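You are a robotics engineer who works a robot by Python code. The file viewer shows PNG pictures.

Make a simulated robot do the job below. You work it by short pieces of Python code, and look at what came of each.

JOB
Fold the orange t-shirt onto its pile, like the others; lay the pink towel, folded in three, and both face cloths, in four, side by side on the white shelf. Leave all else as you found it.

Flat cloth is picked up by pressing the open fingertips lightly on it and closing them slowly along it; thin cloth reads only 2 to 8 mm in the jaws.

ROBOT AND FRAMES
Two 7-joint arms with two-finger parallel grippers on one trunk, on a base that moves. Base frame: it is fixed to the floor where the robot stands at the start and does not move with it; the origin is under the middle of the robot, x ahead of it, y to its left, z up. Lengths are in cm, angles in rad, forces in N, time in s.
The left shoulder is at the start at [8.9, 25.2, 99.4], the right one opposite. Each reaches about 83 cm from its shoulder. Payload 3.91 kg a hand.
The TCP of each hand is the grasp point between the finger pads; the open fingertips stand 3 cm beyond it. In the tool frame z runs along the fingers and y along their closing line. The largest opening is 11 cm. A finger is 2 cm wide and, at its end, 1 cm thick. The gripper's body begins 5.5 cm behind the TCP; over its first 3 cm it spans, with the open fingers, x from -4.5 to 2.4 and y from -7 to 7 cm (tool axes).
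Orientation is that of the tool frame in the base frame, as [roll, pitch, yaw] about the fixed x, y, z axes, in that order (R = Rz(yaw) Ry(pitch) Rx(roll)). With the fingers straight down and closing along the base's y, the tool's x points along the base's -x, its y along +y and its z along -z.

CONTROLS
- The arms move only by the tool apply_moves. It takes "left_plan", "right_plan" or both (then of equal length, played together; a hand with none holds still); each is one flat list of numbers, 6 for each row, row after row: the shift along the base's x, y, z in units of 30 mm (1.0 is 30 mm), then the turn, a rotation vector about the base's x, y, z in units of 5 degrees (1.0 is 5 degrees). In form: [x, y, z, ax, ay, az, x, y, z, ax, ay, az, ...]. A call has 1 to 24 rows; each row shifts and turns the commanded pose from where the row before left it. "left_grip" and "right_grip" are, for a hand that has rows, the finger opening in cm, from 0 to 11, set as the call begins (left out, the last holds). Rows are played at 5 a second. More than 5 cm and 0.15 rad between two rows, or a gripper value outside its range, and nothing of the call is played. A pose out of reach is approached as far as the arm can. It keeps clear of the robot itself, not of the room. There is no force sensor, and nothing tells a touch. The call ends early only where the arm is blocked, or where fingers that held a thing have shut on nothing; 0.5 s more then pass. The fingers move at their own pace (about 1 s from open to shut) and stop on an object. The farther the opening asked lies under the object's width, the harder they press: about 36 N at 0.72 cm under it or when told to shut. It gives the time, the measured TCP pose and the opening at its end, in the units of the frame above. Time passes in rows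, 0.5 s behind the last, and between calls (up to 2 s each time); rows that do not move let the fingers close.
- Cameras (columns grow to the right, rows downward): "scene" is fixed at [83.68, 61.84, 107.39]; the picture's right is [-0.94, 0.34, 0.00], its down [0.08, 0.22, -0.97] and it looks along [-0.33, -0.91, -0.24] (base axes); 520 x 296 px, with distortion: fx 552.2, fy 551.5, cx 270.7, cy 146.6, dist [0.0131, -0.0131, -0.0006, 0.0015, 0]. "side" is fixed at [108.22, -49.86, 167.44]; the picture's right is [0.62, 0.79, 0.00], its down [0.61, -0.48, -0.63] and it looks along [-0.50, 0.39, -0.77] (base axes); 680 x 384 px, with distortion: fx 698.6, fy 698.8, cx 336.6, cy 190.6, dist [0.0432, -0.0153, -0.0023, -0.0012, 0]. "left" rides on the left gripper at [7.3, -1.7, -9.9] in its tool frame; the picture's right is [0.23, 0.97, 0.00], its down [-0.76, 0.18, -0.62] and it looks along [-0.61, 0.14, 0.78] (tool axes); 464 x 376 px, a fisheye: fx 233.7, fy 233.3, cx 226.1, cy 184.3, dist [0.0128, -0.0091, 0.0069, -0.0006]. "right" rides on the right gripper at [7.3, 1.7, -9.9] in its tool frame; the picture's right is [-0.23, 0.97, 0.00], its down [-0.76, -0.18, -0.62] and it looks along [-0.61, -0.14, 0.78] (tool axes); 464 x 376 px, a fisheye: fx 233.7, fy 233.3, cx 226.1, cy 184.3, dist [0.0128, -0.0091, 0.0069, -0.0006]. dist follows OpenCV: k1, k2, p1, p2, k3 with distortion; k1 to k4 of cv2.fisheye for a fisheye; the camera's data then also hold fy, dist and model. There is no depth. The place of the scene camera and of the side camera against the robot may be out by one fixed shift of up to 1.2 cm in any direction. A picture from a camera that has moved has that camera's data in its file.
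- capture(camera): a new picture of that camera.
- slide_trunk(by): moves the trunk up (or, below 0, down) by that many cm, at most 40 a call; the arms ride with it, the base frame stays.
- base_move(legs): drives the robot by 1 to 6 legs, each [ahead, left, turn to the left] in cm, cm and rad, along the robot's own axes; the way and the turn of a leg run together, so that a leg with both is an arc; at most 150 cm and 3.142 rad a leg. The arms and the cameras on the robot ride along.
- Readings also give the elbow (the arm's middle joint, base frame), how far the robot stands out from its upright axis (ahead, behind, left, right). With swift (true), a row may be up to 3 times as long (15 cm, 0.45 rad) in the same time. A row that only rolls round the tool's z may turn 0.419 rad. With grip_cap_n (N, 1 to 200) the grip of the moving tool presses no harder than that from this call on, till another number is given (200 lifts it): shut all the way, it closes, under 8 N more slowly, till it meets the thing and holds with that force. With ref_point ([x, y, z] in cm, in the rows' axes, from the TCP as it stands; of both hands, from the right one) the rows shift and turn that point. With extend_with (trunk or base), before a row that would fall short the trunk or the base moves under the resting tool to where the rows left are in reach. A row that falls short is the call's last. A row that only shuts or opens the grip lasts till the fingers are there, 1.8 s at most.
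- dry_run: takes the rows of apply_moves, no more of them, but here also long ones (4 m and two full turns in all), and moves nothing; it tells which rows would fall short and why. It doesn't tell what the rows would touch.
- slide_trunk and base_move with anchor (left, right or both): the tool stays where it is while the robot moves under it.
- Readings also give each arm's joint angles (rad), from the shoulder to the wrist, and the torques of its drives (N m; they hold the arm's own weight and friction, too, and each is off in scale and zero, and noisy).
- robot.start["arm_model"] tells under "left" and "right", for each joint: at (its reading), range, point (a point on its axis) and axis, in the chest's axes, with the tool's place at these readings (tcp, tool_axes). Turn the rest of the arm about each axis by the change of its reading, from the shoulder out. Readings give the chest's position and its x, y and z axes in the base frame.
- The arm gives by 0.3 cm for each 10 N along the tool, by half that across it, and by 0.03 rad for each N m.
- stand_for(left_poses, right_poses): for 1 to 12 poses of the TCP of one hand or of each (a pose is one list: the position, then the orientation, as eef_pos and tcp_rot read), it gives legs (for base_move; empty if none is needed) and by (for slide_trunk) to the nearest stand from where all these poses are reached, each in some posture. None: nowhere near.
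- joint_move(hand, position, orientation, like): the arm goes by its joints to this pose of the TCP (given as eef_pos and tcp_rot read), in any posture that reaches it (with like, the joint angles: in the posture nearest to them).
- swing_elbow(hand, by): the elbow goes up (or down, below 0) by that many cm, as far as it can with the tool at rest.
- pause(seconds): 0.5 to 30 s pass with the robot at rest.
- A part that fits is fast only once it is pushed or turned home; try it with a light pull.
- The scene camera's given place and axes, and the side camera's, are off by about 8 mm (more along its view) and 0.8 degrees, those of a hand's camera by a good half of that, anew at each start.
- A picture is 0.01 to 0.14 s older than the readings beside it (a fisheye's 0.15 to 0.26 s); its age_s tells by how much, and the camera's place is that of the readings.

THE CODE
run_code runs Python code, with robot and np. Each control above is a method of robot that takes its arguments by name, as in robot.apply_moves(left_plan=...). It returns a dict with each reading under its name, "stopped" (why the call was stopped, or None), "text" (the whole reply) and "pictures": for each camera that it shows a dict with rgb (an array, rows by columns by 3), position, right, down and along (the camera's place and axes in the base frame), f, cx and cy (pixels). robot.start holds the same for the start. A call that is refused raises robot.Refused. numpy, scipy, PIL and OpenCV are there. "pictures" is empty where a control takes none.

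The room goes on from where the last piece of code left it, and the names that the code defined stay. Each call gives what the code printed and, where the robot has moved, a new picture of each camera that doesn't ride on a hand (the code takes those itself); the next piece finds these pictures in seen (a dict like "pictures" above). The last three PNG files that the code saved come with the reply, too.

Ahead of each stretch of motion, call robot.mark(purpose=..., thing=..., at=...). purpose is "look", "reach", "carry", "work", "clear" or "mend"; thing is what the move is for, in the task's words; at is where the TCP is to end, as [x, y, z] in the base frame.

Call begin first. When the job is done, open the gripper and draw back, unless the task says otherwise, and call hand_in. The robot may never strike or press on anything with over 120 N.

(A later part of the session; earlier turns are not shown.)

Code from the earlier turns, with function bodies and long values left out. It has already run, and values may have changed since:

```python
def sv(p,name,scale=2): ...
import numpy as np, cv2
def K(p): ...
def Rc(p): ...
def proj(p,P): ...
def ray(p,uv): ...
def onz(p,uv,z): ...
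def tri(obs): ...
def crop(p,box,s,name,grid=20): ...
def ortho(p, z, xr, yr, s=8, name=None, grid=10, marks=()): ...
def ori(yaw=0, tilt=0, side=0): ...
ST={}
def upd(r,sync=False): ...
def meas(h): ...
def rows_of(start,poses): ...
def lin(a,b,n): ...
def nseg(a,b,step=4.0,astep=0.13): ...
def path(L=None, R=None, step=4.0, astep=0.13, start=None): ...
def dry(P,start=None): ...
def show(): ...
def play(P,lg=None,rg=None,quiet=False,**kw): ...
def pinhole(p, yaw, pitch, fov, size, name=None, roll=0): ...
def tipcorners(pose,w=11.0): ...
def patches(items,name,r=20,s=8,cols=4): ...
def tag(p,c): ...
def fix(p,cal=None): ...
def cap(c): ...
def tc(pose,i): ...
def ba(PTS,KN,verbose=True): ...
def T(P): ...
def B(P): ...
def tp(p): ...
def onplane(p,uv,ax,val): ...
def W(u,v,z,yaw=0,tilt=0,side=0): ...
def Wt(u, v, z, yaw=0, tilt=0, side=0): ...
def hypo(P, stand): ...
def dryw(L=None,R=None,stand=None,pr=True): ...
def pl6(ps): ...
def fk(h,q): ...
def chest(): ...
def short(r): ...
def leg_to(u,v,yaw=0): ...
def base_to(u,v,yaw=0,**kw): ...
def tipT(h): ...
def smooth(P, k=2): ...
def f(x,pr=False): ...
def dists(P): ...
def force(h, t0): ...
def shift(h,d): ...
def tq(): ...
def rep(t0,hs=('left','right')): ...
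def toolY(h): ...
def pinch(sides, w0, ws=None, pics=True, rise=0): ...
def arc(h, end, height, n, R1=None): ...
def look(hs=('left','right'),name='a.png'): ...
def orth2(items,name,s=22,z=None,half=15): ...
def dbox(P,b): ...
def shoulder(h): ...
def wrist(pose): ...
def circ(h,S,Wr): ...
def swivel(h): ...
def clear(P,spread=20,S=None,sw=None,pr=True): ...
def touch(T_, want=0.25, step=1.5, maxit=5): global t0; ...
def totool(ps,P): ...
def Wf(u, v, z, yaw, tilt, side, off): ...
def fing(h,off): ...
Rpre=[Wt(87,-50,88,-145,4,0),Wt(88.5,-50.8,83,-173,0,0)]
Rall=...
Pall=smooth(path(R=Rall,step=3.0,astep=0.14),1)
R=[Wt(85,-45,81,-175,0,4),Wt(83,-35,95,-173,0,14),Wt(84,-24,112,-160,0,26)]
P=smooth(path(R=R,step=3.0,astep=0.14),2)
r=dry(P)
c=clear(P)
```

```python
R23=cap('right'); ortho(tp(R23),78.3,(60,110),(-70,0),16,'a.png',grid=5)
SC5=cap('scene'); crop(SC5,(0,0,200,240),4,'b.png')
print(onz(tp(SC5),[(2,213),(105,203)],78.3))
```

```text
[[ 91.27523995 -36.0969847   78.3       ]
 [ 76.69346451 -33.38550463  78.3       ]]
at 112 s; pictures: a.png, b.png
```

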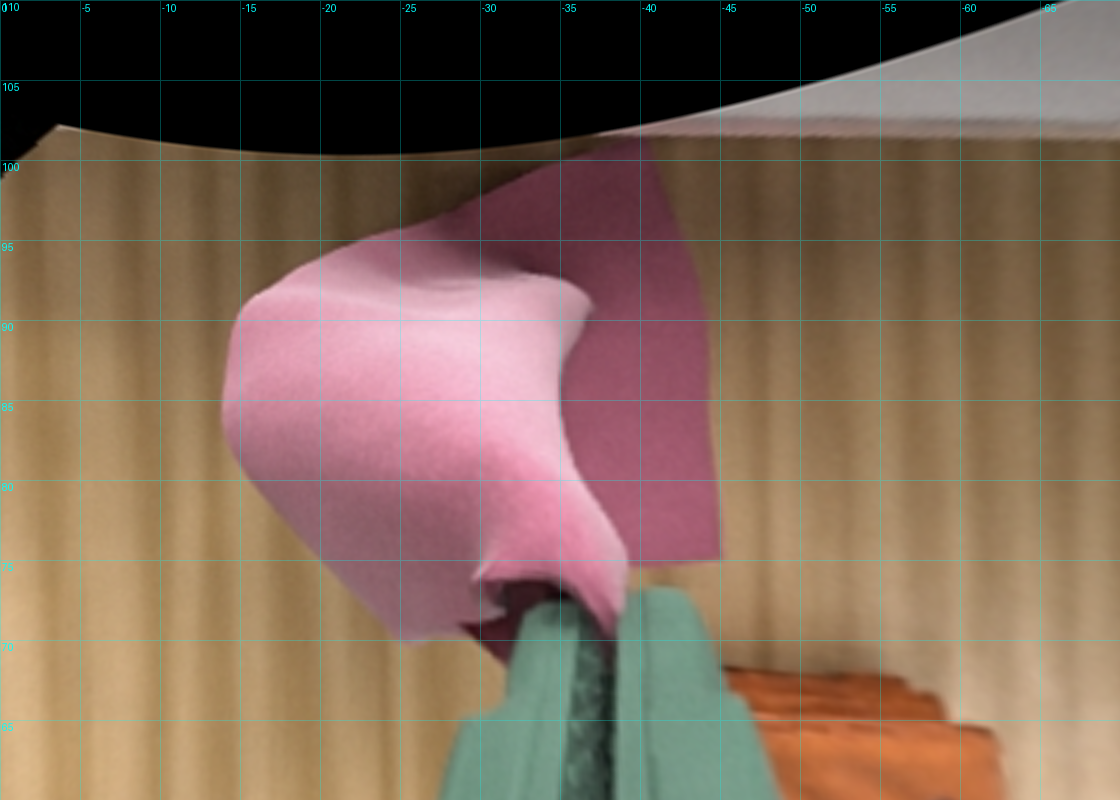

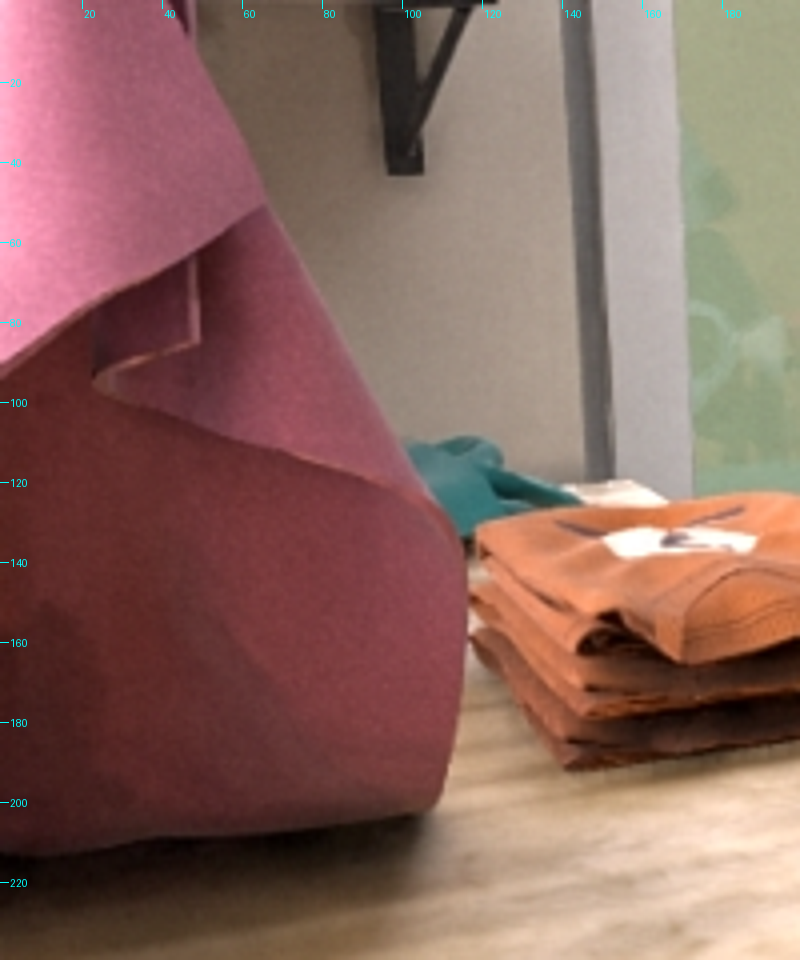

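```python
R=[Wt(81,-10,104,-166,0,22),Wt(78,1,94,-168,0,16)]
L=[Wt(69,22,94,-90,16,0),Wt(75,29,94,-90,22,0)]
Rall=R+[Wt(76,6,86,-168,0,10),Wt(75.5,7.5,79.5,-168,0,4)]
r=dry(path(L=L+[L[-1]]*2,R=Rall))
P=smooth(path(L=L,R=R,step=2.5,astep=0.14),2); c=clear(P)
if short(r)=='ok' and c>1:
    robot.mark(purpose='work',thing='pink towel, spread it flat',at=[float(x) for x in Rall[-1][0]])
    play(P); look()
```

```text
right hand would fall short: row 6, 8, 9, 12 (row 6: the arm would meet the robot's body; short by 2.3 cm and 0.017 rad; no clear posture reaches the last pose from here; it does with the base 7.1 cm ahead and 7.1 to the left; it does with the tool turned by [0.244, 0.087, 0.0] rad about the base axes; with extend_with the robot looks for a place from which the rows are in reach)
left swivel -4 {}
right swivel 24 {}
at 112 s; pictures: scene, side
```

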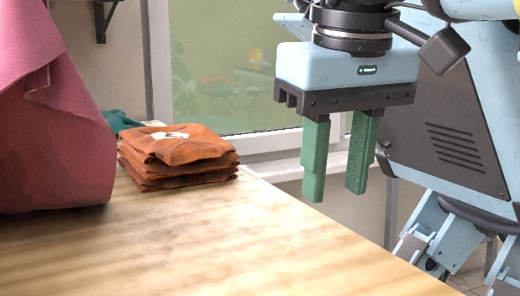

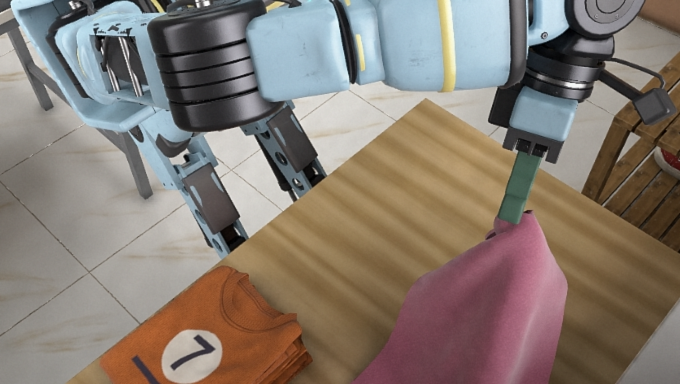

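```python
def towel_plan(uc,vc,al,Lt=49,Wd=26.6):
    e=np.array([np.cos(np.radians(al)),np.sin(np.radians(al))]); d=np.array([e[1],-e[0]]); c=np.array([uc,vc])
    pt=lambda s,w:c+d*s+e*w
    h=Wd/2-1.7
    return dict(lay=pt(3.3,0),f1=[pt(2.6,h),pt(Lt/3,h),pt(2*Lt/3+2,h)],n1=[pt(2.6,-h),pt(Lt/3,-h),pt(2*Lt/3+2,-h)],
                f2=[pt(Lt-2.6,h),pt(2*Lt/3,h),pt(Lt/3-2,h)],n2=[pt(Lt-2.6,-h),pt(2*Lt/3,-h),pt(Lt/3-2,-h)])
for (uc,vc,al) in[(76,9,9),(78,6,7)]:
    tpn=towel_plan(uc,vc,al); print(uc,vc,al,{k:np.round(v,0).tolist() for k,v in tpn.items()})
    zs=[78,88,80]
    for st in[(31,-8,0),(31,-11,0),(31,-14,0),(33,-11,0),(33,-14,0)]:
        R=[Wt(80,-10,100,-168,0,8),Wt(*tpn['lay'],79.5,-168,0,0)]+[Wt(*p,z,al) for p,z in zip(tpn['n1'],zs)]+[Wt(72,-33,90,0),Wt(88,-34,86,al)]+[Wt(*p,z,al) for p,z in zip(tpn['f2'],zs)]
        L=[Wt(75,29,94,-90,22,0)]*2+[Wt(*p,z,al) for p,z in zip(tpn['f1'],zs)]+[Wt(75,-8,90,0),Wt(68,-18,88,al)]+[Wt(*p,z,al) for p,z in zip(tpn['n2'],zs)]
        print(st,short(dryw(L,R,st,False)))
```

```text
76 9 9 {'lay': [77.0, 6.0], 'f1': [[88.0, 8.0], [90.0, -5.0], [93.0, -23.0]], 'n1': [[65.0, 5.0], [67.0, -9.0], [70.0, -27.0]], 'f2': [[95.0, -35.0], [93.0, -21.0], [90.0, -3.0]], 'n2': [[72.0, -39.0], [70.0, -25.0], [67.0, -7.0]]}
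(31, -8, 0) left: row 5, 6, 8, 9 (row 5: the arm would meet the robot's body; short by 8.6 cm and 0.0 rad
(31, -11, 0) left: row 5, 6, 8, 9 (row 5: the arm would meet the robot's body; short by 6.0 cm and 0.0 rad | right: row 2 (row 2: the arm would meet the robot's body; short by 3.1 cm and 0.017 rad
(31, -14, 0) left: row 5, 8, 9 (row 5: the arm would meet the robot's body; short by 3.3 cm and 0.0 rad | right: row 2, 3, 10 (row 2: the arm would meet the robot's body; short by 9.5 cm and 0.052 rad
(33, -11, 0) left: row 5, 8, 9 (row 5: the arm would meet the robot's body; short by 4.0 cm and 0.0 rad | right: row 2 (row 2: the arm would meet the robot's body; short by 3.2 cm and 0.017 rad
(33, -14, 0) left: row 5, 8, 9 (row 5: the arm would meet the robot's body; short by 1.3 cm and 0.0 rad | right: row 2, 3 (row 2: the arm would meet the robot's body; short by 7.1 cm and 0.035 rad
78 6 7 {'lay': [78.0, 3.0], 'f1': [[90.0, 5.0], [92.0, -9.0], [94.0, -27.0]], 'n1': [[67.0, 2.0], [68.0, -12.0], [71.0, -30.0]], 'f2': [[95.0, -39.0], [93.0, -25.0], [91.0, -7.0]], 'n2': [[72.0, -41.0], [70.0, -28.0], [68.0, -10.0]]}
(31, -8, 0) left: row 5, 6, 8, 9 (row 5: the arm would meet the robot's body; short by 13.3 cm and 0.0 rad
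(31, -11, 0) left: row 5, 6, 8, 9 (row 5: the arm would meet the robot's body; short by 10.4 cm and 0.0 rad
(31, -14, 0) left: row 5, 6, 8, 9 (row 5: the arm would meet the robot's body; short by 7.6 cm and 0.0 rad | right: row 2, 3 (row 2: the arm would meet the robot's body; short by 5.7 cm and 0.035 rad
(33, -11, 0) left: row 5, 6, 8, 9 (row 5: the arm would meet the robot's body; short by 8.3 cm and 0.0 rad
(33, -14, 0) left: row 5, 8, 9 (row 5: the arm would meet the robot's body; short by 5.4 cm and 0.0 rad | right: row 2 (row 2: the arm would meet the robot's body; short by 1.9 cm and 0.017 rad
at 112 s; pictures: scene, side
```

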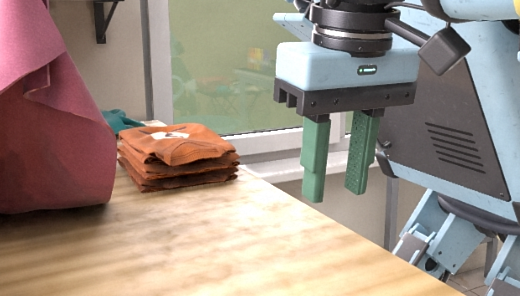

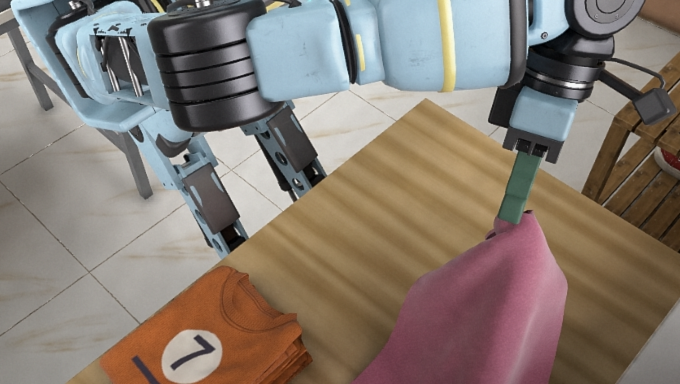

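```python
R=[Wt(77,-12,103,-166,0,12)]
L=[Wt(70,25,94,-90,22,0)]
P=path(L=L,R=R,step=2.5,astep=0.1); r=dry(P); c=clear(P)
if short(r)=='ok' and c>1:
    robot.mark(purpose='work',thing='pink towel, spread it flat',at=[float(x) for x in B([76.5,5.7,82.5])])
    play(P,quiet=True); r=base_to(31,-7.5)
    R=[Wt(78.5,0,93,-169,0,6)]
    P=path(R=R,step=2.2); r=dry(P)
    if short(r)=='ok': play(P); L24,R24=look()
```

```text
every row is in reach
left swivel -4 {}
right swivel 24 {}
[3.9670971823265044, 3.381140574494984, 0.0020226035611418114] stopped in leg 1: the robot was blocked (the scanner: something stands in the base's way); the commanded pose is now the measured one
left [66.37 36.5  96.76] err [0. 0. 0.] aerr 0.000 w 3.49 q [1.944, 1.4, -1.316, 1.948, 1.92, -1.491, -1.014] elb [36.19, 52.78, 110.5]
right [ 78.3    0.28 105.92] err [0. 0. 0.] aerr 0.000 w 0.38 q [2.505, 0.091, -1.724, 1.412, -1.239, 1.717, 1.031] elb [69.61, -26.01, 124.3]
t 117.1 base [29.27, -6.22, 0.144] chest [34.04, -5.56, 111.91] out [60.0, 30.0, 64.0, 32.0] trunk [-37.4, 14.1]
stand [ 28.11 -10.27   0.  ] 0.17059224988385324
every row is in reach
left [66.38 36.49 96.77] err [ 0.01 -0.01  0.01] aerr 0.000 w 3.49 q [1.944, 1.4, -1.314, 1.948, 1.92, -1.492, -1.014] elb [36.19, 52.78, 110.5]
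right [77.53 11.36 95.97] err [-0.09  0.03 -0.01] aerr 0.004 w 0.38 q [2.3, -0.199, -1.77, 1.105, -1.316, 1.55, 1.08] elb [68.99, -16.51, 117.4]
t 119.0 base [29.27, -6.21, 0.144] chest [34.04, -5.57, 111.91] out [61.0, 30.0, 64.0, 32.0] trunk [-37.4, 14.1]
at 119 s; pictures: scene, side, a.png
```

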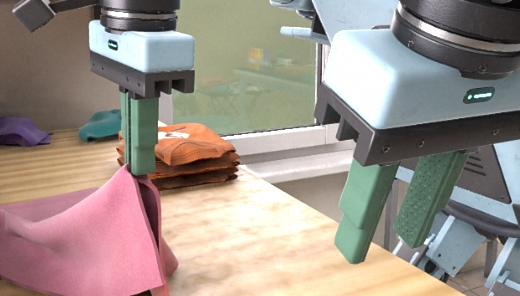

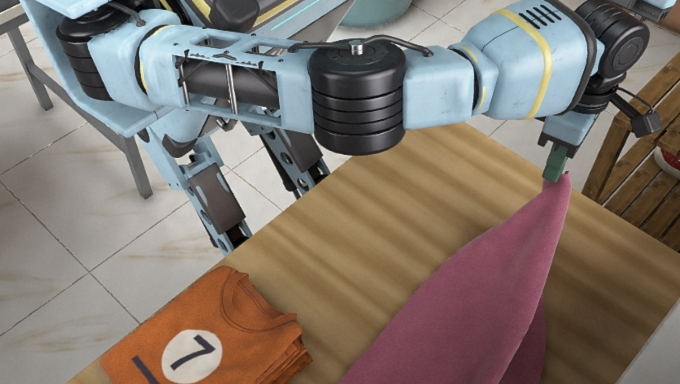

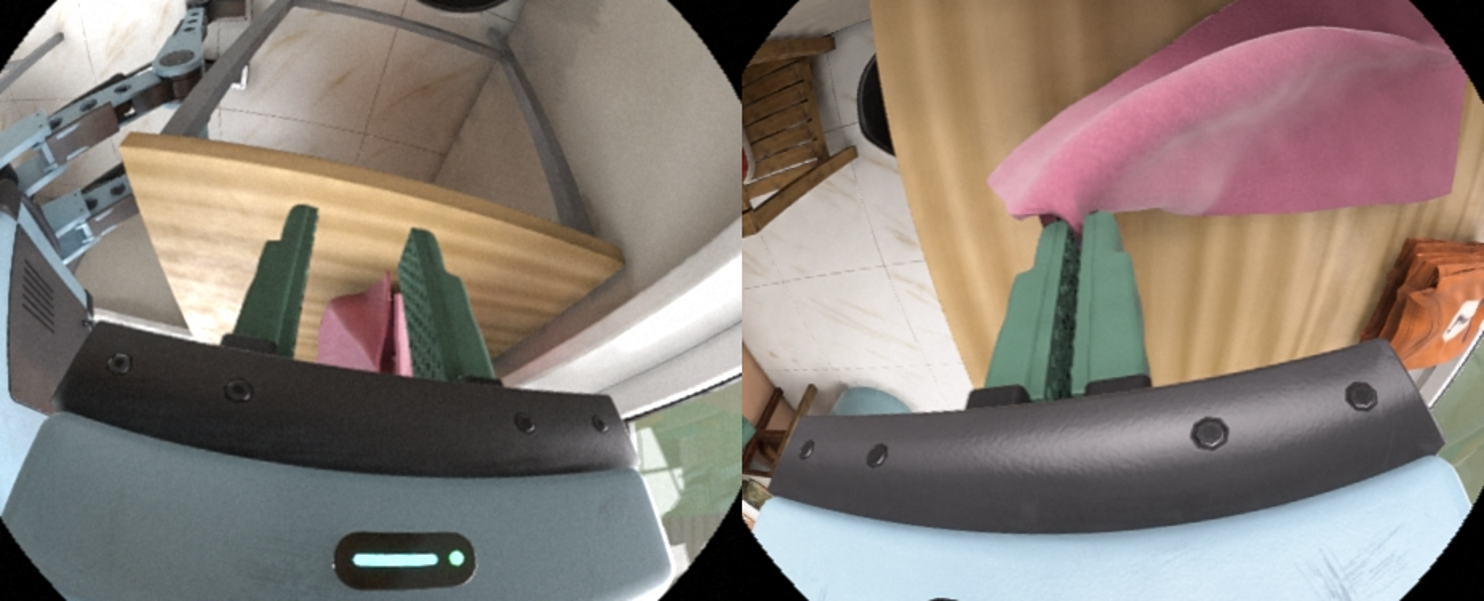

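```python
SC6,SD6=cap('scene'),cap('side')
crop(SC6,(60,140,240,296),6,'a.png',10); crop(L24,(170,150,290,250),9,'b.png',10); crop(SD6,(440,140,620,384),4,'c.png',20)
print(tipT('left'),tipT('right'),tp(L24)['position'])
```

```text
[70.85412363 25.67934798 93.98623768] [78.42287259  0.03757829 92.98703283] [ 69.10039763  37.06221485 103.14621647]
at 120 s; pictures: a.png, b.png, c.png
```

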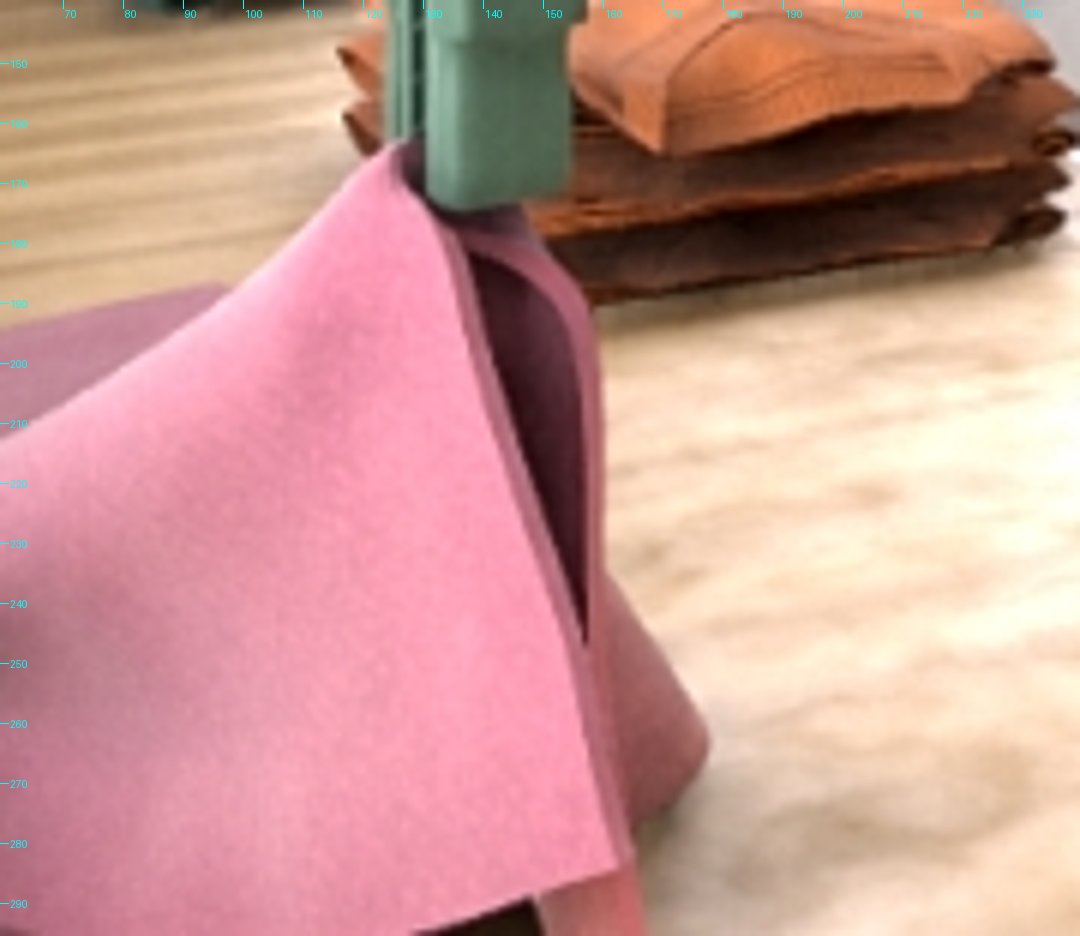

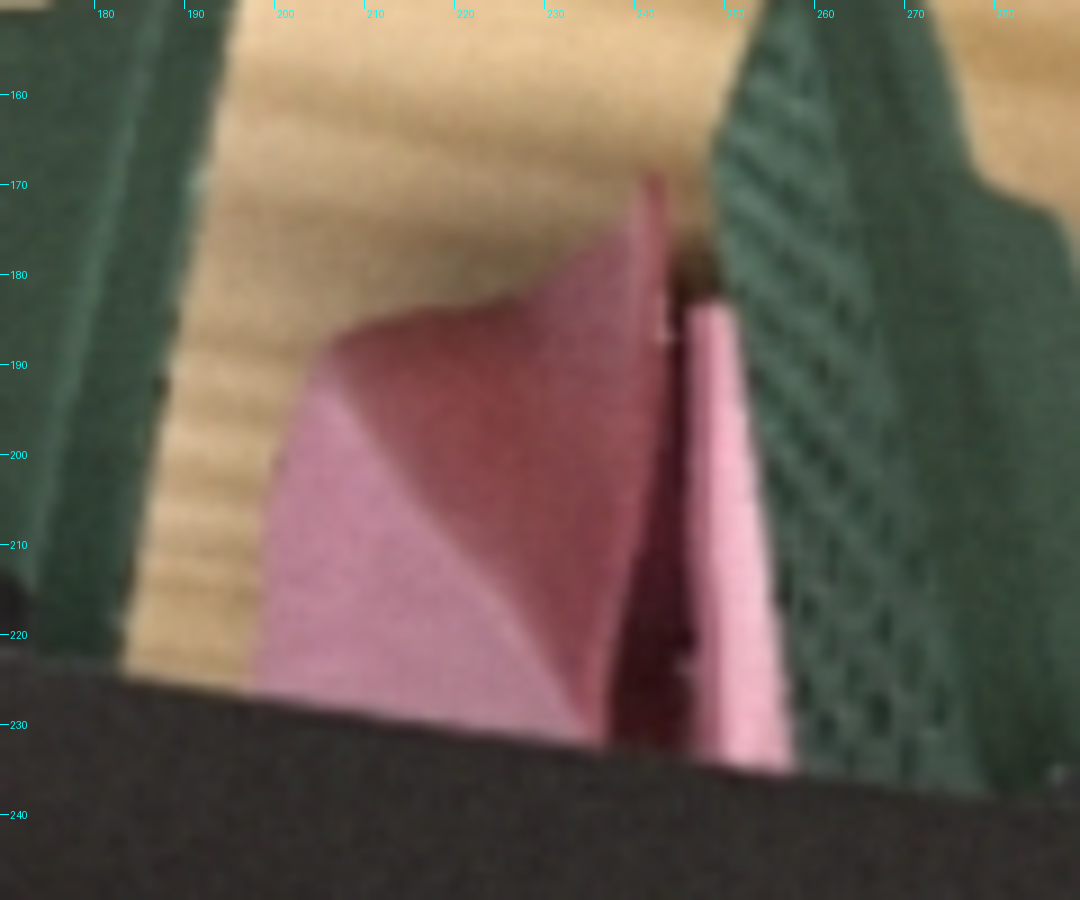

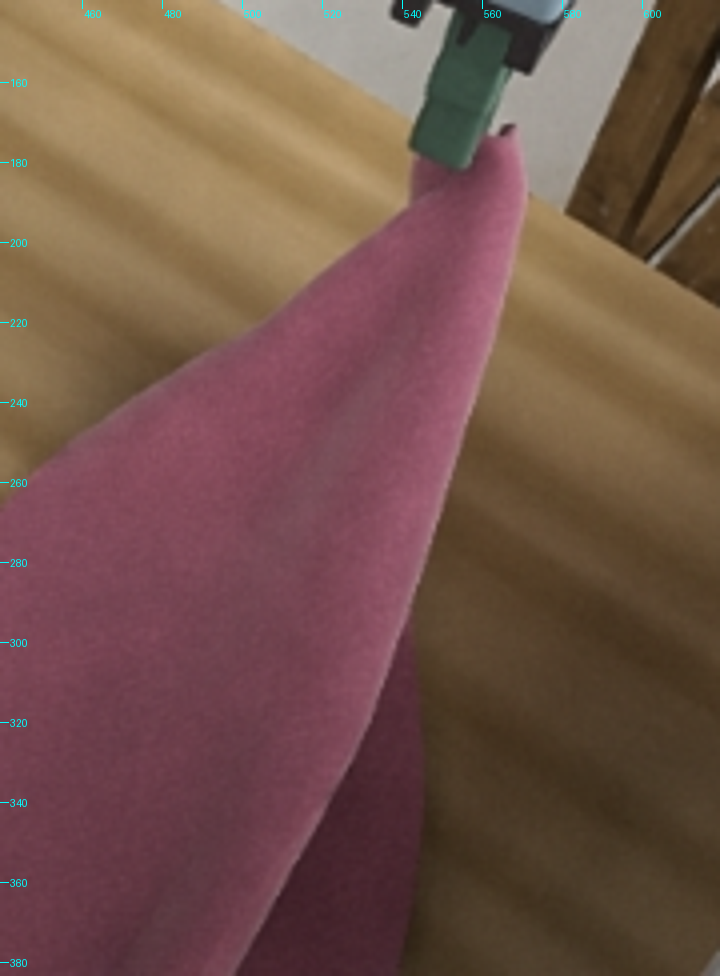

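```python
print('far corner',tri([(tp(SC6),(163,283.5)),(tp(L24),(247.5,183))]))
for uv in[(242,169),(248,210),(249,233),(241,200),(236,230)]:
    print(uv,[onplane(tp(L24),uv,1,v)[0].round(1).tolist() for v in(0,2)])
uv=proj(tp(SC6),tipT('right')); print(uv)
for tl in(55,62):
    L=[Wt(74,16,90,-90,45,0),Wt(78,8,85,-90,tl,0),Wt(78,0,83,-90,tl,0),Wt(88,8,88,-90,50,0),Wt(88,9,80,-90,40,0),Wt(90,-5,92,-90,35,0),Wt(92,-19,81,-90,30,0)]
    print(tl,short(dryw(L,None,None,False))); clear(path(L=L))
```

```text
far corner (array([78.74,  2.88, 82.04]), array([0.05, 0.05]))
(242, 169) [[78.3, 0.0, 77.4], [77.8, 2.0, 78.8]]
(248, 210) [[79.9, 0.0, 85.9], [79.3, 2.0, 86.9]]
(249, 233) [[80.3, 0.0, 90.3], [79.7, 2.0, 90.9]]
(241, 200) [[78.5, 0.0, 84.2], [78.0, 2.0, 85.2]]
(236, 230) [[77.9, 0.0, 90.0], [77.4, 2.0, 90.7]]
[[152.37501817 169.31544006]]
55 left: row 6, 7 (row 6: the arm would meet the other arm; short by 0.4 cm and 0.0 rad; the last pose is in reach with the trunk moved by 
left swivel -5 {('sill', 'hand'): (2.2, 26), ('table', 'hand'): (3.9, 10)}
62 left: row 6, 7 (row 6: the arm would meet the other arm; short by 0.4 cm and 0.0 rad; the last pose is in reach with the trunk moved by 
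left swivel -5 {('sill', 'hand'): (2.2, 26), ('table', 'hand'): (2.1, 10)}
at 120 s; pictures: scene, side
```

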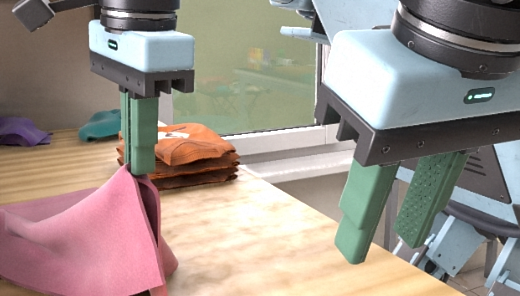

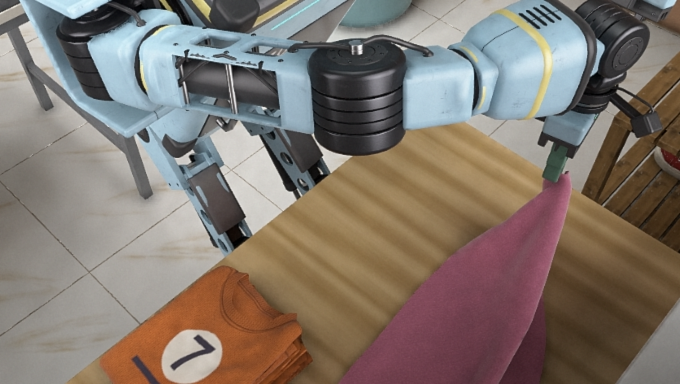

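```python
L=[Wt(76,16,92,-90,45,0),Wt(80.4,7,89,-90,58,0)]
r=dry(path(L=L+[Wt(80.4,1,88,-90,58,0),Wt(80.0,0.3,83.3,-90,58,0)]))
P=smooth(path(L=L,step=3.0,astep=0.14),2); c=clear(P)
if short(r)=='ok' and c>1:
    robot.mark(purpose='reach',thing='pink towel, far corner',at=[float(x) for x in Wt(80.0,0.3,83.3,-90,58,0)[0]])
    play(P,lg=3.0); L25=cap('left')
    pts=[T(p+R.apply([0,y,3])) for p,R in[Wt(80.4,1,88,-90,58,0),Wt(80.0,0.3,83.3,-90,58,0)] for y in(-1.5,1.5)]
    uv=proj(tp(L25),pts+[[78.74,2.88,82.04]]); print(uv.round(0))
    patches([(L25,(220,140),uv)],'a.png',r=110,s=5,cols=1)
```

```text
every row is in reach
left swivel -5 {}
left [78.19 20.68 90.61] err [-0.07 -0.07  0.02] aerr 0.002 w 2.98 q [1.656, 0.991, -1.29, 1.642, 2.283, -1.014, -1.262] elb [47.49, 48.28, 103.21]
right [77.53 11.34 95.98] err [-0.09  0.01 -0.  ] aerr 0.004 w 0.38 q [2.302, -0.197, -1.77, 1.108, -1.316, 1.55, 1.08] elb [68.99, -16.51, 117.4]
t 122.3 base [29.27, -6.22, 0.144] chest [34.05, -5.56, 111.87] out [61.0, 30.0, 59.0, 32.0] trunk [-37.4, 14.1]
[[204. 136.]
 [237. 143.]
 [210.  87.]
 [241.  94.]
 [218.  65.]]
at 122 s; pictures: scene, side, a.png
```

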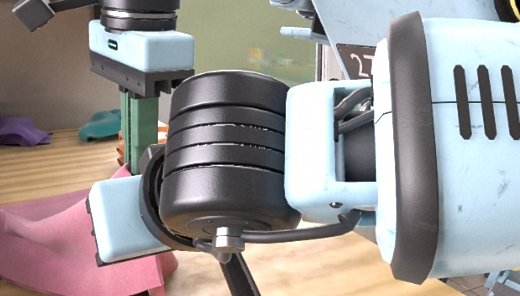

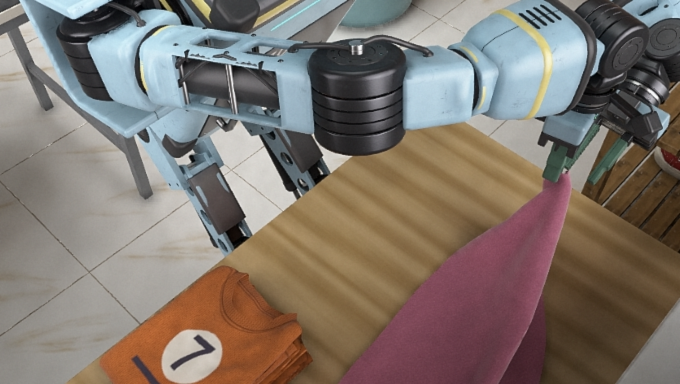

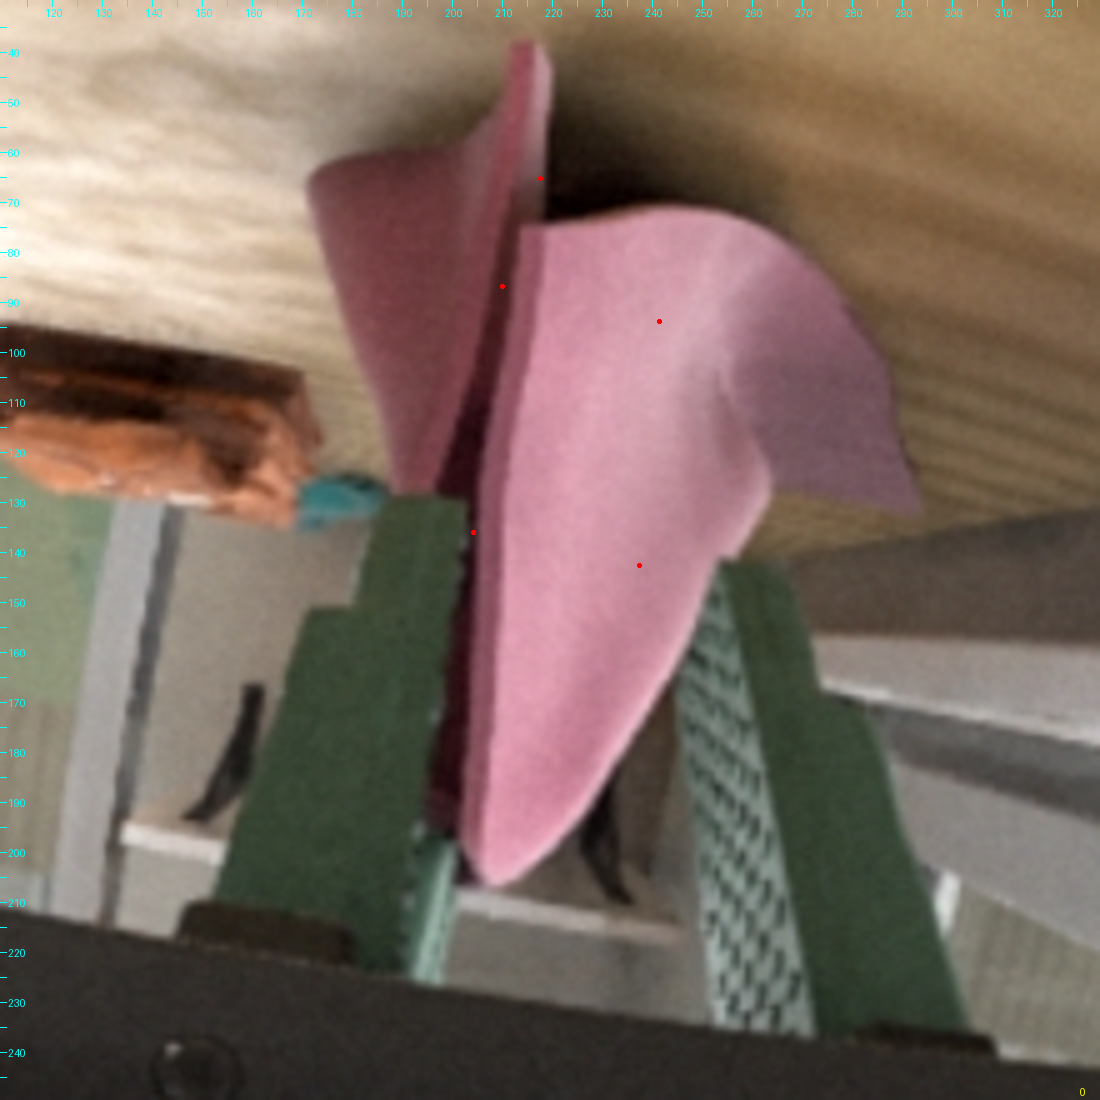

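```python
X,res=tri([(tp(L25),(215.5,74.5)),(tp(L24),(247.5,183))]); print(X,res)
print(onplane(tp(L25),[(205,136),(209,100),(213.5,75),(196,130),(203,100)],1,X[1]-0.3).round(2))
L=[Wt(80.1,X[1]-1.3,88.5,-90,58,0),Wt(79.9,X[1]-2.3,X[2]+1.0,-90,58,0)]
P=path(L=L,step=1.5); r=dry(P)
if short(r)=='ok':
    play(P); L26=cap('left'); patches([(L26,(220,140),[])],'a.png',r=110,s=5,cols=1)
```

```text
[78.54  4.18 83.15] [0.29 0.29]
[[78.92  3.88 88.24]
 [78.66  3.88 85.44]
 [78.59  3.88 83.36]
 [78.17  3.88 87.92]
 [78.22  3.88 85.53]]
every row is in reach
left [78.4  15.61 85.77] err [-0.08 -0.    0.03] aerr 0.001 w 2.98 q [1.593, 0.892, -1.34, 1.649, 2.203, -0.88, -1.244] elb [49.52, 46.4, 100.69]
right [77.52 11.35 95.98] err [-0.1   0.02 -0.  ] aerr 0.004 w 0.38 q [2.304, -0.197, -1.768, 1.108, -1.316, 1.55, 1.08] elb [68.99, -16.51, 117.4]
t 124.4 base [29.27, -6.21, 0.144] chest [34.0, -5.54, 111.86] out [61.0, 30.0, 57.0, 32.0] trunk [-37.4, 14.1]
at 124 s; pictures: scene, side, a.png
```

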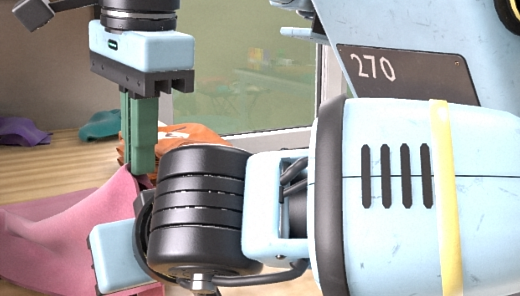

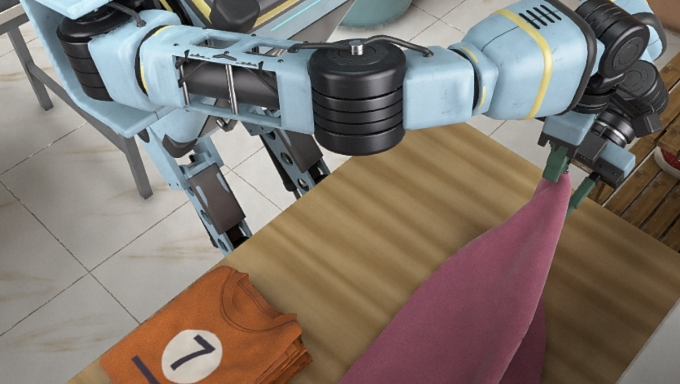

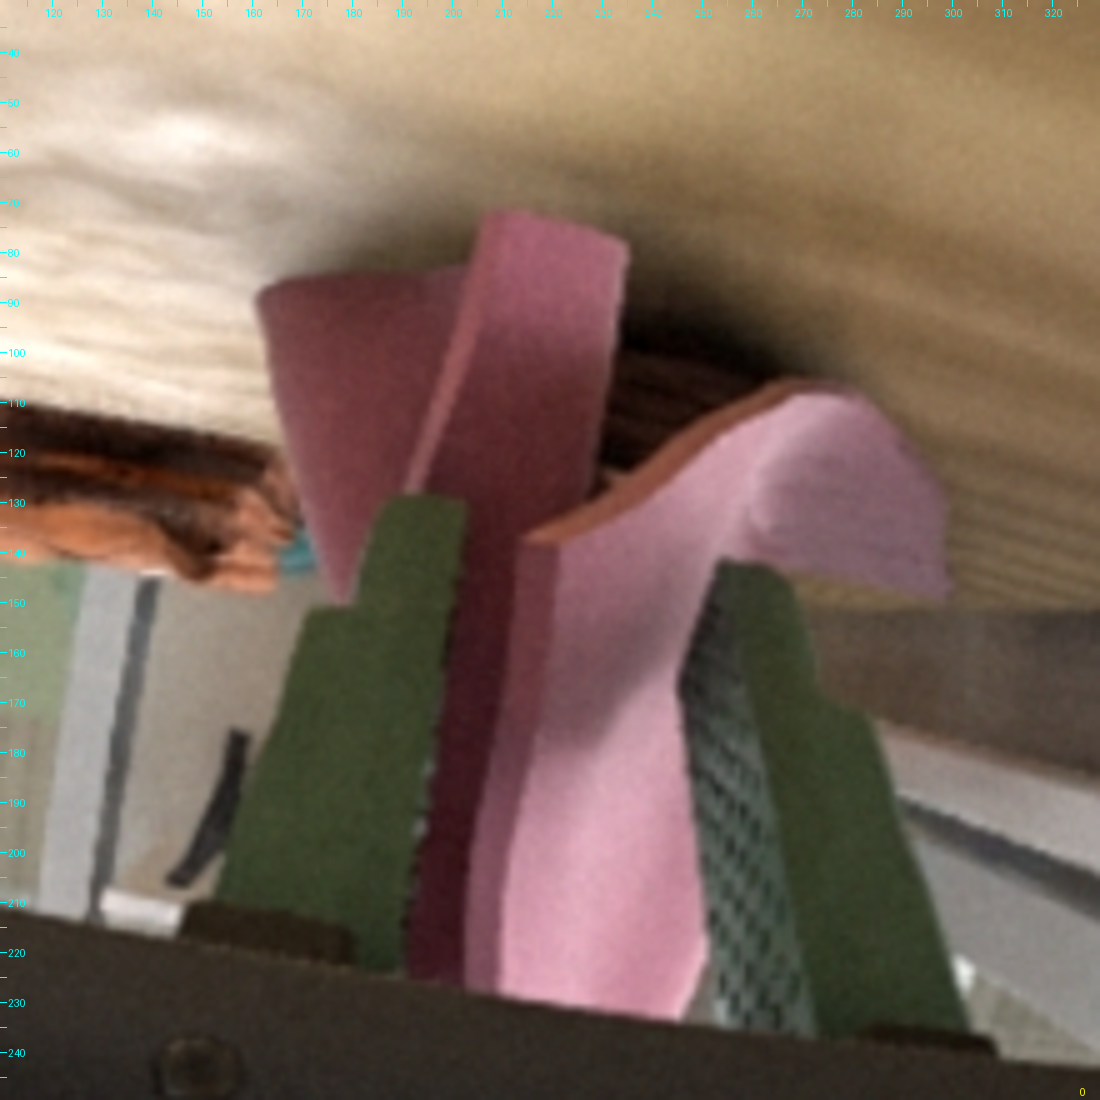

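```python
play({'left':[shift('left',[-0.5,0,0]),shift('left',[-0.9,0,0])]},lg=0,quiet=True); print(ST['left_gripper_width'])
L=[Wt(77,4,87,-90,55,0),Wt(79,6,87,-90,50,0),Wt(82.5,7,84.5,-90,46,0),Wt(86,7.5,82,-90,42,0)]
R=[Wt(70.5,1,93.5,-169,0,2),Wt(70,2.5,90,-169,0,-2),Wt(73,3.5,85,-169,0,-6),Wt(76.5,4,80.5,-169,0,-9)]
for a,b in zip(L,R): print(round(np.linalg.norm(a[0]+a[1].apply([0,0,3])-b[0]-b[1].apply([0,0,3])),1),end=' ')
P=smooth(path(L=L,R=R,step=1.6,astep=0.08),1); r=dry(P); c=clear(P)
if short(r)=='ok' and c>0.5 and ST['left_gripper_width']>0.1:
    robot.mark(purpose='work',thing='pink towel, spread it flat',at=[float(x) for x in R[-1][0]])
    play(P); look(); ortho(tp(cap('side')),78.3,(50,108),(-45,20),15,'b.png',grid=5)
```

```text
0.32
9.7 10.1 10.1 10.2 every row is in reach
left swivel -5 {}
right swivel 18 {}
left [83.51 21.23 83.97] err [-0.3  -0.27 -0.26] aerr 0.007 w 0.29 q [1.749, 0.789, -1.438, 1.382, 2.042, -1.08, -1.203] elb [53.31, 44.4, 103.11]
right [75.57 14.35 83.68] err [0.24 0.08 0.22] aerr 0.015 w 0.38 q [2.053, -0.145, -1.82, 1.189, -1.438, 1.18, 1.115] elb [70.41, -18.11, 109.41]
t 129.2 base [29.27, -6.22, 0.144] chest [33.99, -5.57, 111.98] out [63.0, 30.0, 54.0, 32.0] trunk [-37.4, 14.1]
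at 129 s; pictures: scene, side, a.png, b.png
```

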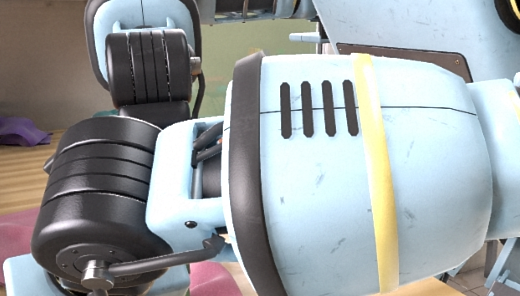

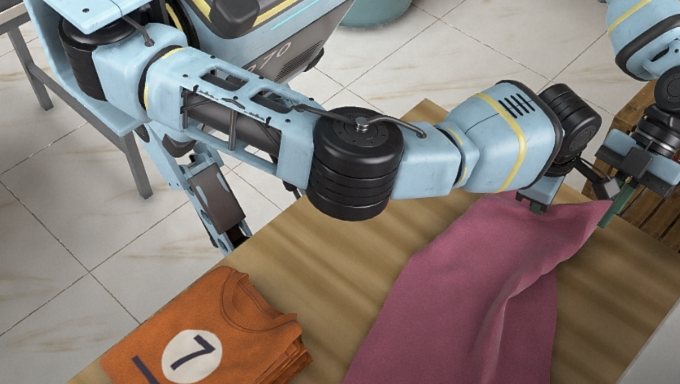

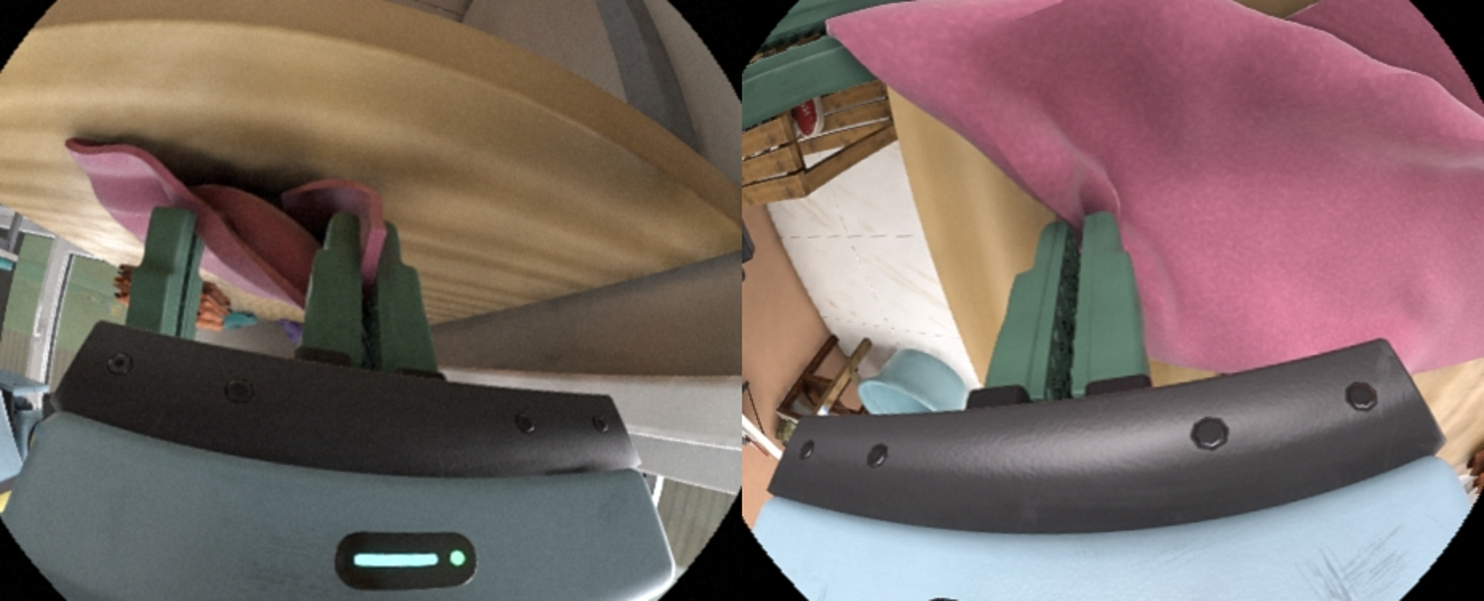

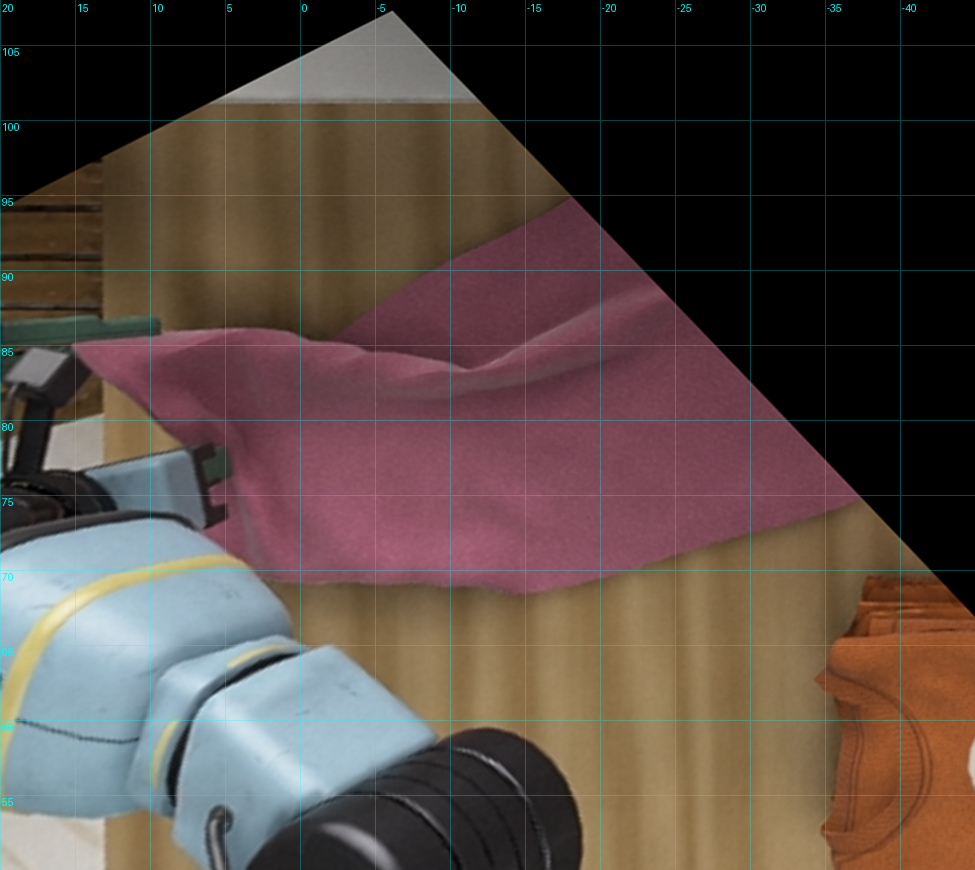

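```python
L27=cap('left'); print(onz(tp(L27),[(42,89),(47,99)],78.6).round(1),onz(tp(L27),[(42,89)],79.5).round(1))
robot.mark(purpose='reach',thing='pink towel, near corner',at=[float(x) for x in B([66,4,81.3])])
play({'right':[shift('right',[0,0.5,0.3])]},rg=3.2,quiet=True)
R=[Wt(75,4,85,-169,0,-7),Wt(66,3,86,-165,0,-3)]
P=smooth(path(R=R,step=2.5),2); r=dry(P)
if short(r)=='ok':
    play(P); L28,R28=look(); orth2([(cap('side'),(75,-5),[]),(R28,(68,-2),[])],'b.png',z=78.3,half=17,s=20)
```

```text
[[69.9  6.1 78.6]
 [69.2  4.2 78.6]] [[71.5  7.8 79.5]]
every row is in reach
left [83.7  21.52 84.3 ] err [-0.11  0.02  0.07] aerr 0.003 w 0.29 q [1.752, 0.791, -1.433, 1.375, 2.047, -1.086, -1.204] elb [53.3, 44.39, 103.2]
right [64.89 12.05 88.99] err [-0.09 -0.05 -0.01] aerr 0.005 w 3.2 q [2.231, -0.134, -1.803, 1.599, -1.419, 1.265, 1.436] elb [70.22, -18.4, 115.19]
t 131.7 base [29.27, -6.21, 0.144] chest [33.98, -5.56, 111.95] out [64.0, 30.0, 54.0, 31.0] trunk [-37.4, 14.1]
at 132 s; pictures: scene, side, a.png, b.png
```

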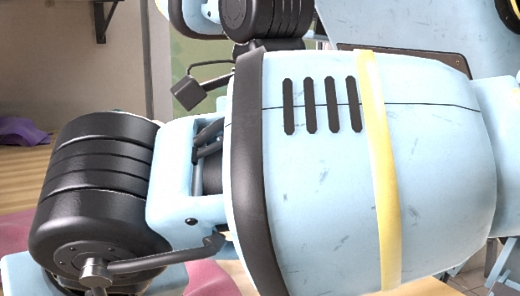

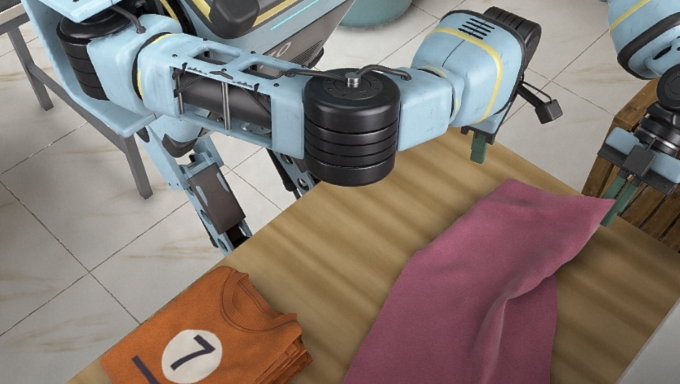

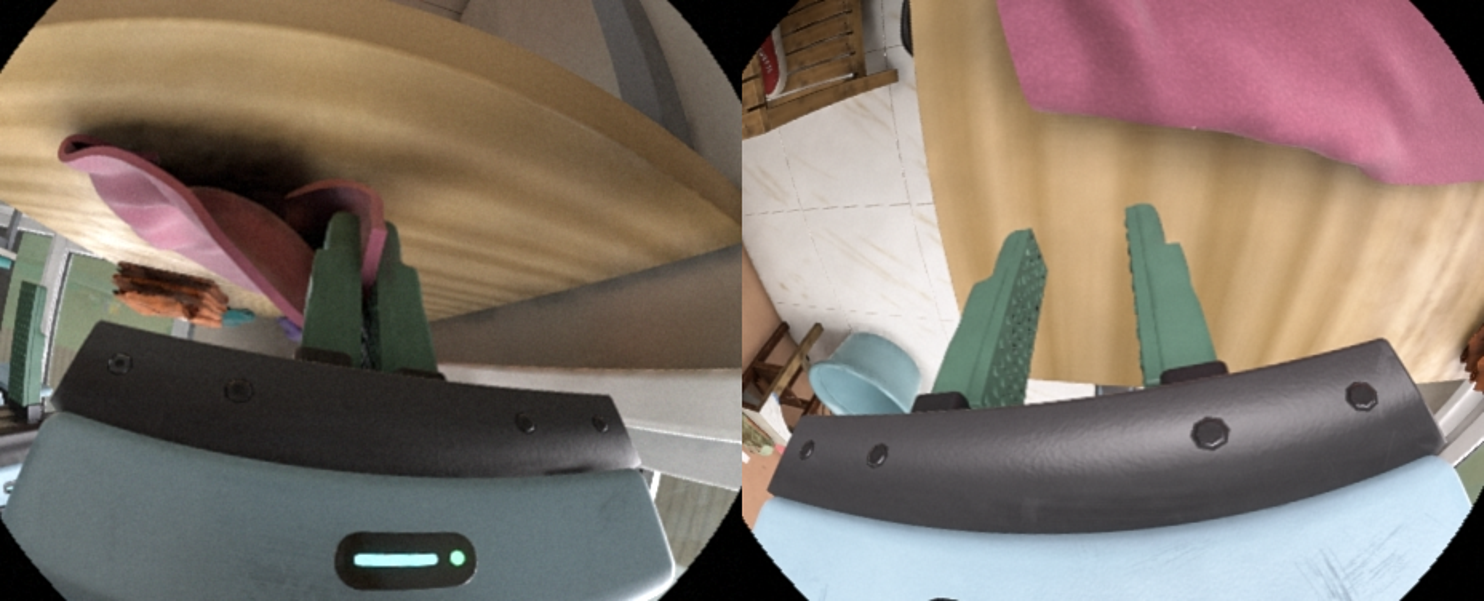

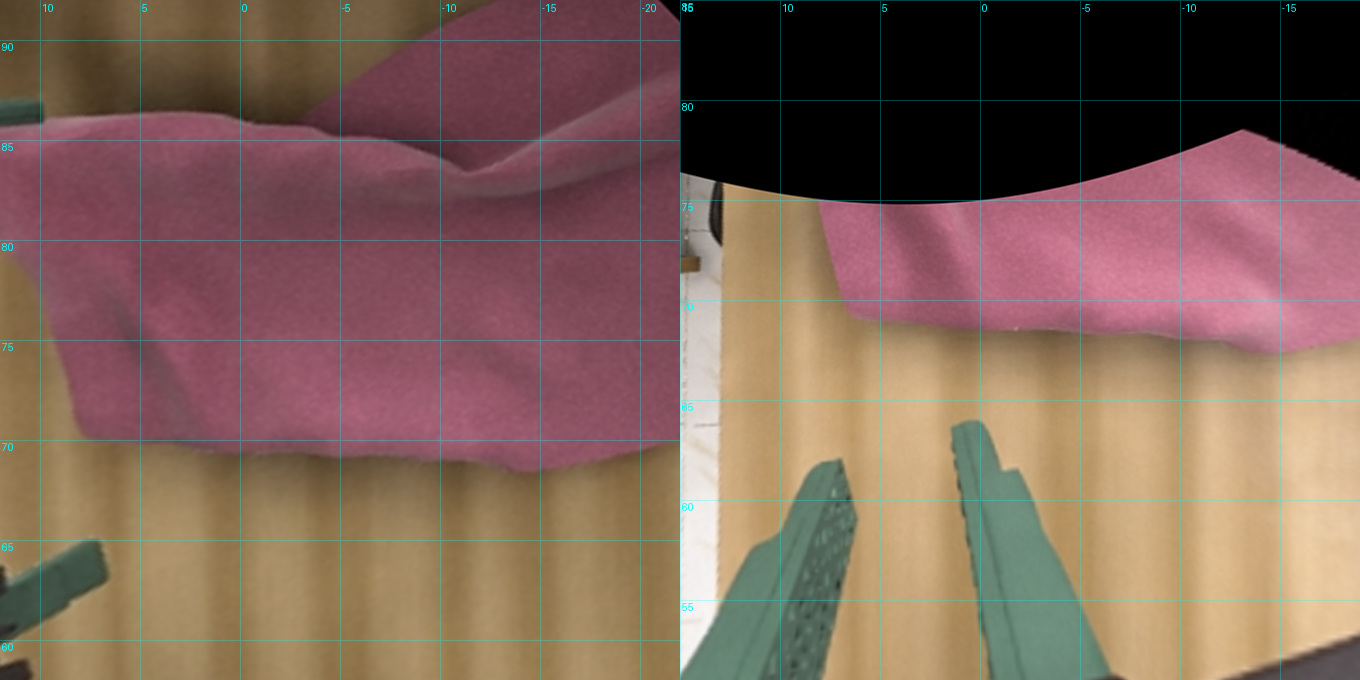

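```python
L=[Wt(91,8,89,-90,40,0),Wt(93.5,9,99,-90,40,0)]
P=smooth(path(L=L,step=2.0),1); r=dry(P); c=clear(P)
if short(r)=='ok' and c>0.5:
    robot.mark(purpose='work',thing='pink towel, free the tucked corner',at=[float(x) for x in L[-1][0]])
    play(P); L29,R29=look(); orth2([(cap('side'),(80,-5),[]),(L29,(80,-5),[])],'b.png',z=78.3,half=17,s=20)
```

```text
every row is in reach
left swivel -4 {}
left [ 90.97  23.86 101.35] err [-0.07 -0.1   0.05] aerr 0.005 w 0.29 q [2.089, 0.59, -1.401, 0.955, 2.129, -1.464, -1.199] elb [59.0, 39.69, 111.6]
right [64.95 12.04 89.02] err [-0.03 -0.06  0.02] aerr 0.003 w 3.2 q [2.232, -0.133, -1.799, 1.599, -1.415, 1.269, 1.435] elb [70.3, -18.49, 115.08]
t 134.3 base [29.27, -6.22, 0.144] chest [34.02, -5.57, 111.8] out [71.0, 30.0, 48.0, 31.0] trunk [-37.4, 14.1]
at 135 s; pictures: scene, side, a.png, b.png
```

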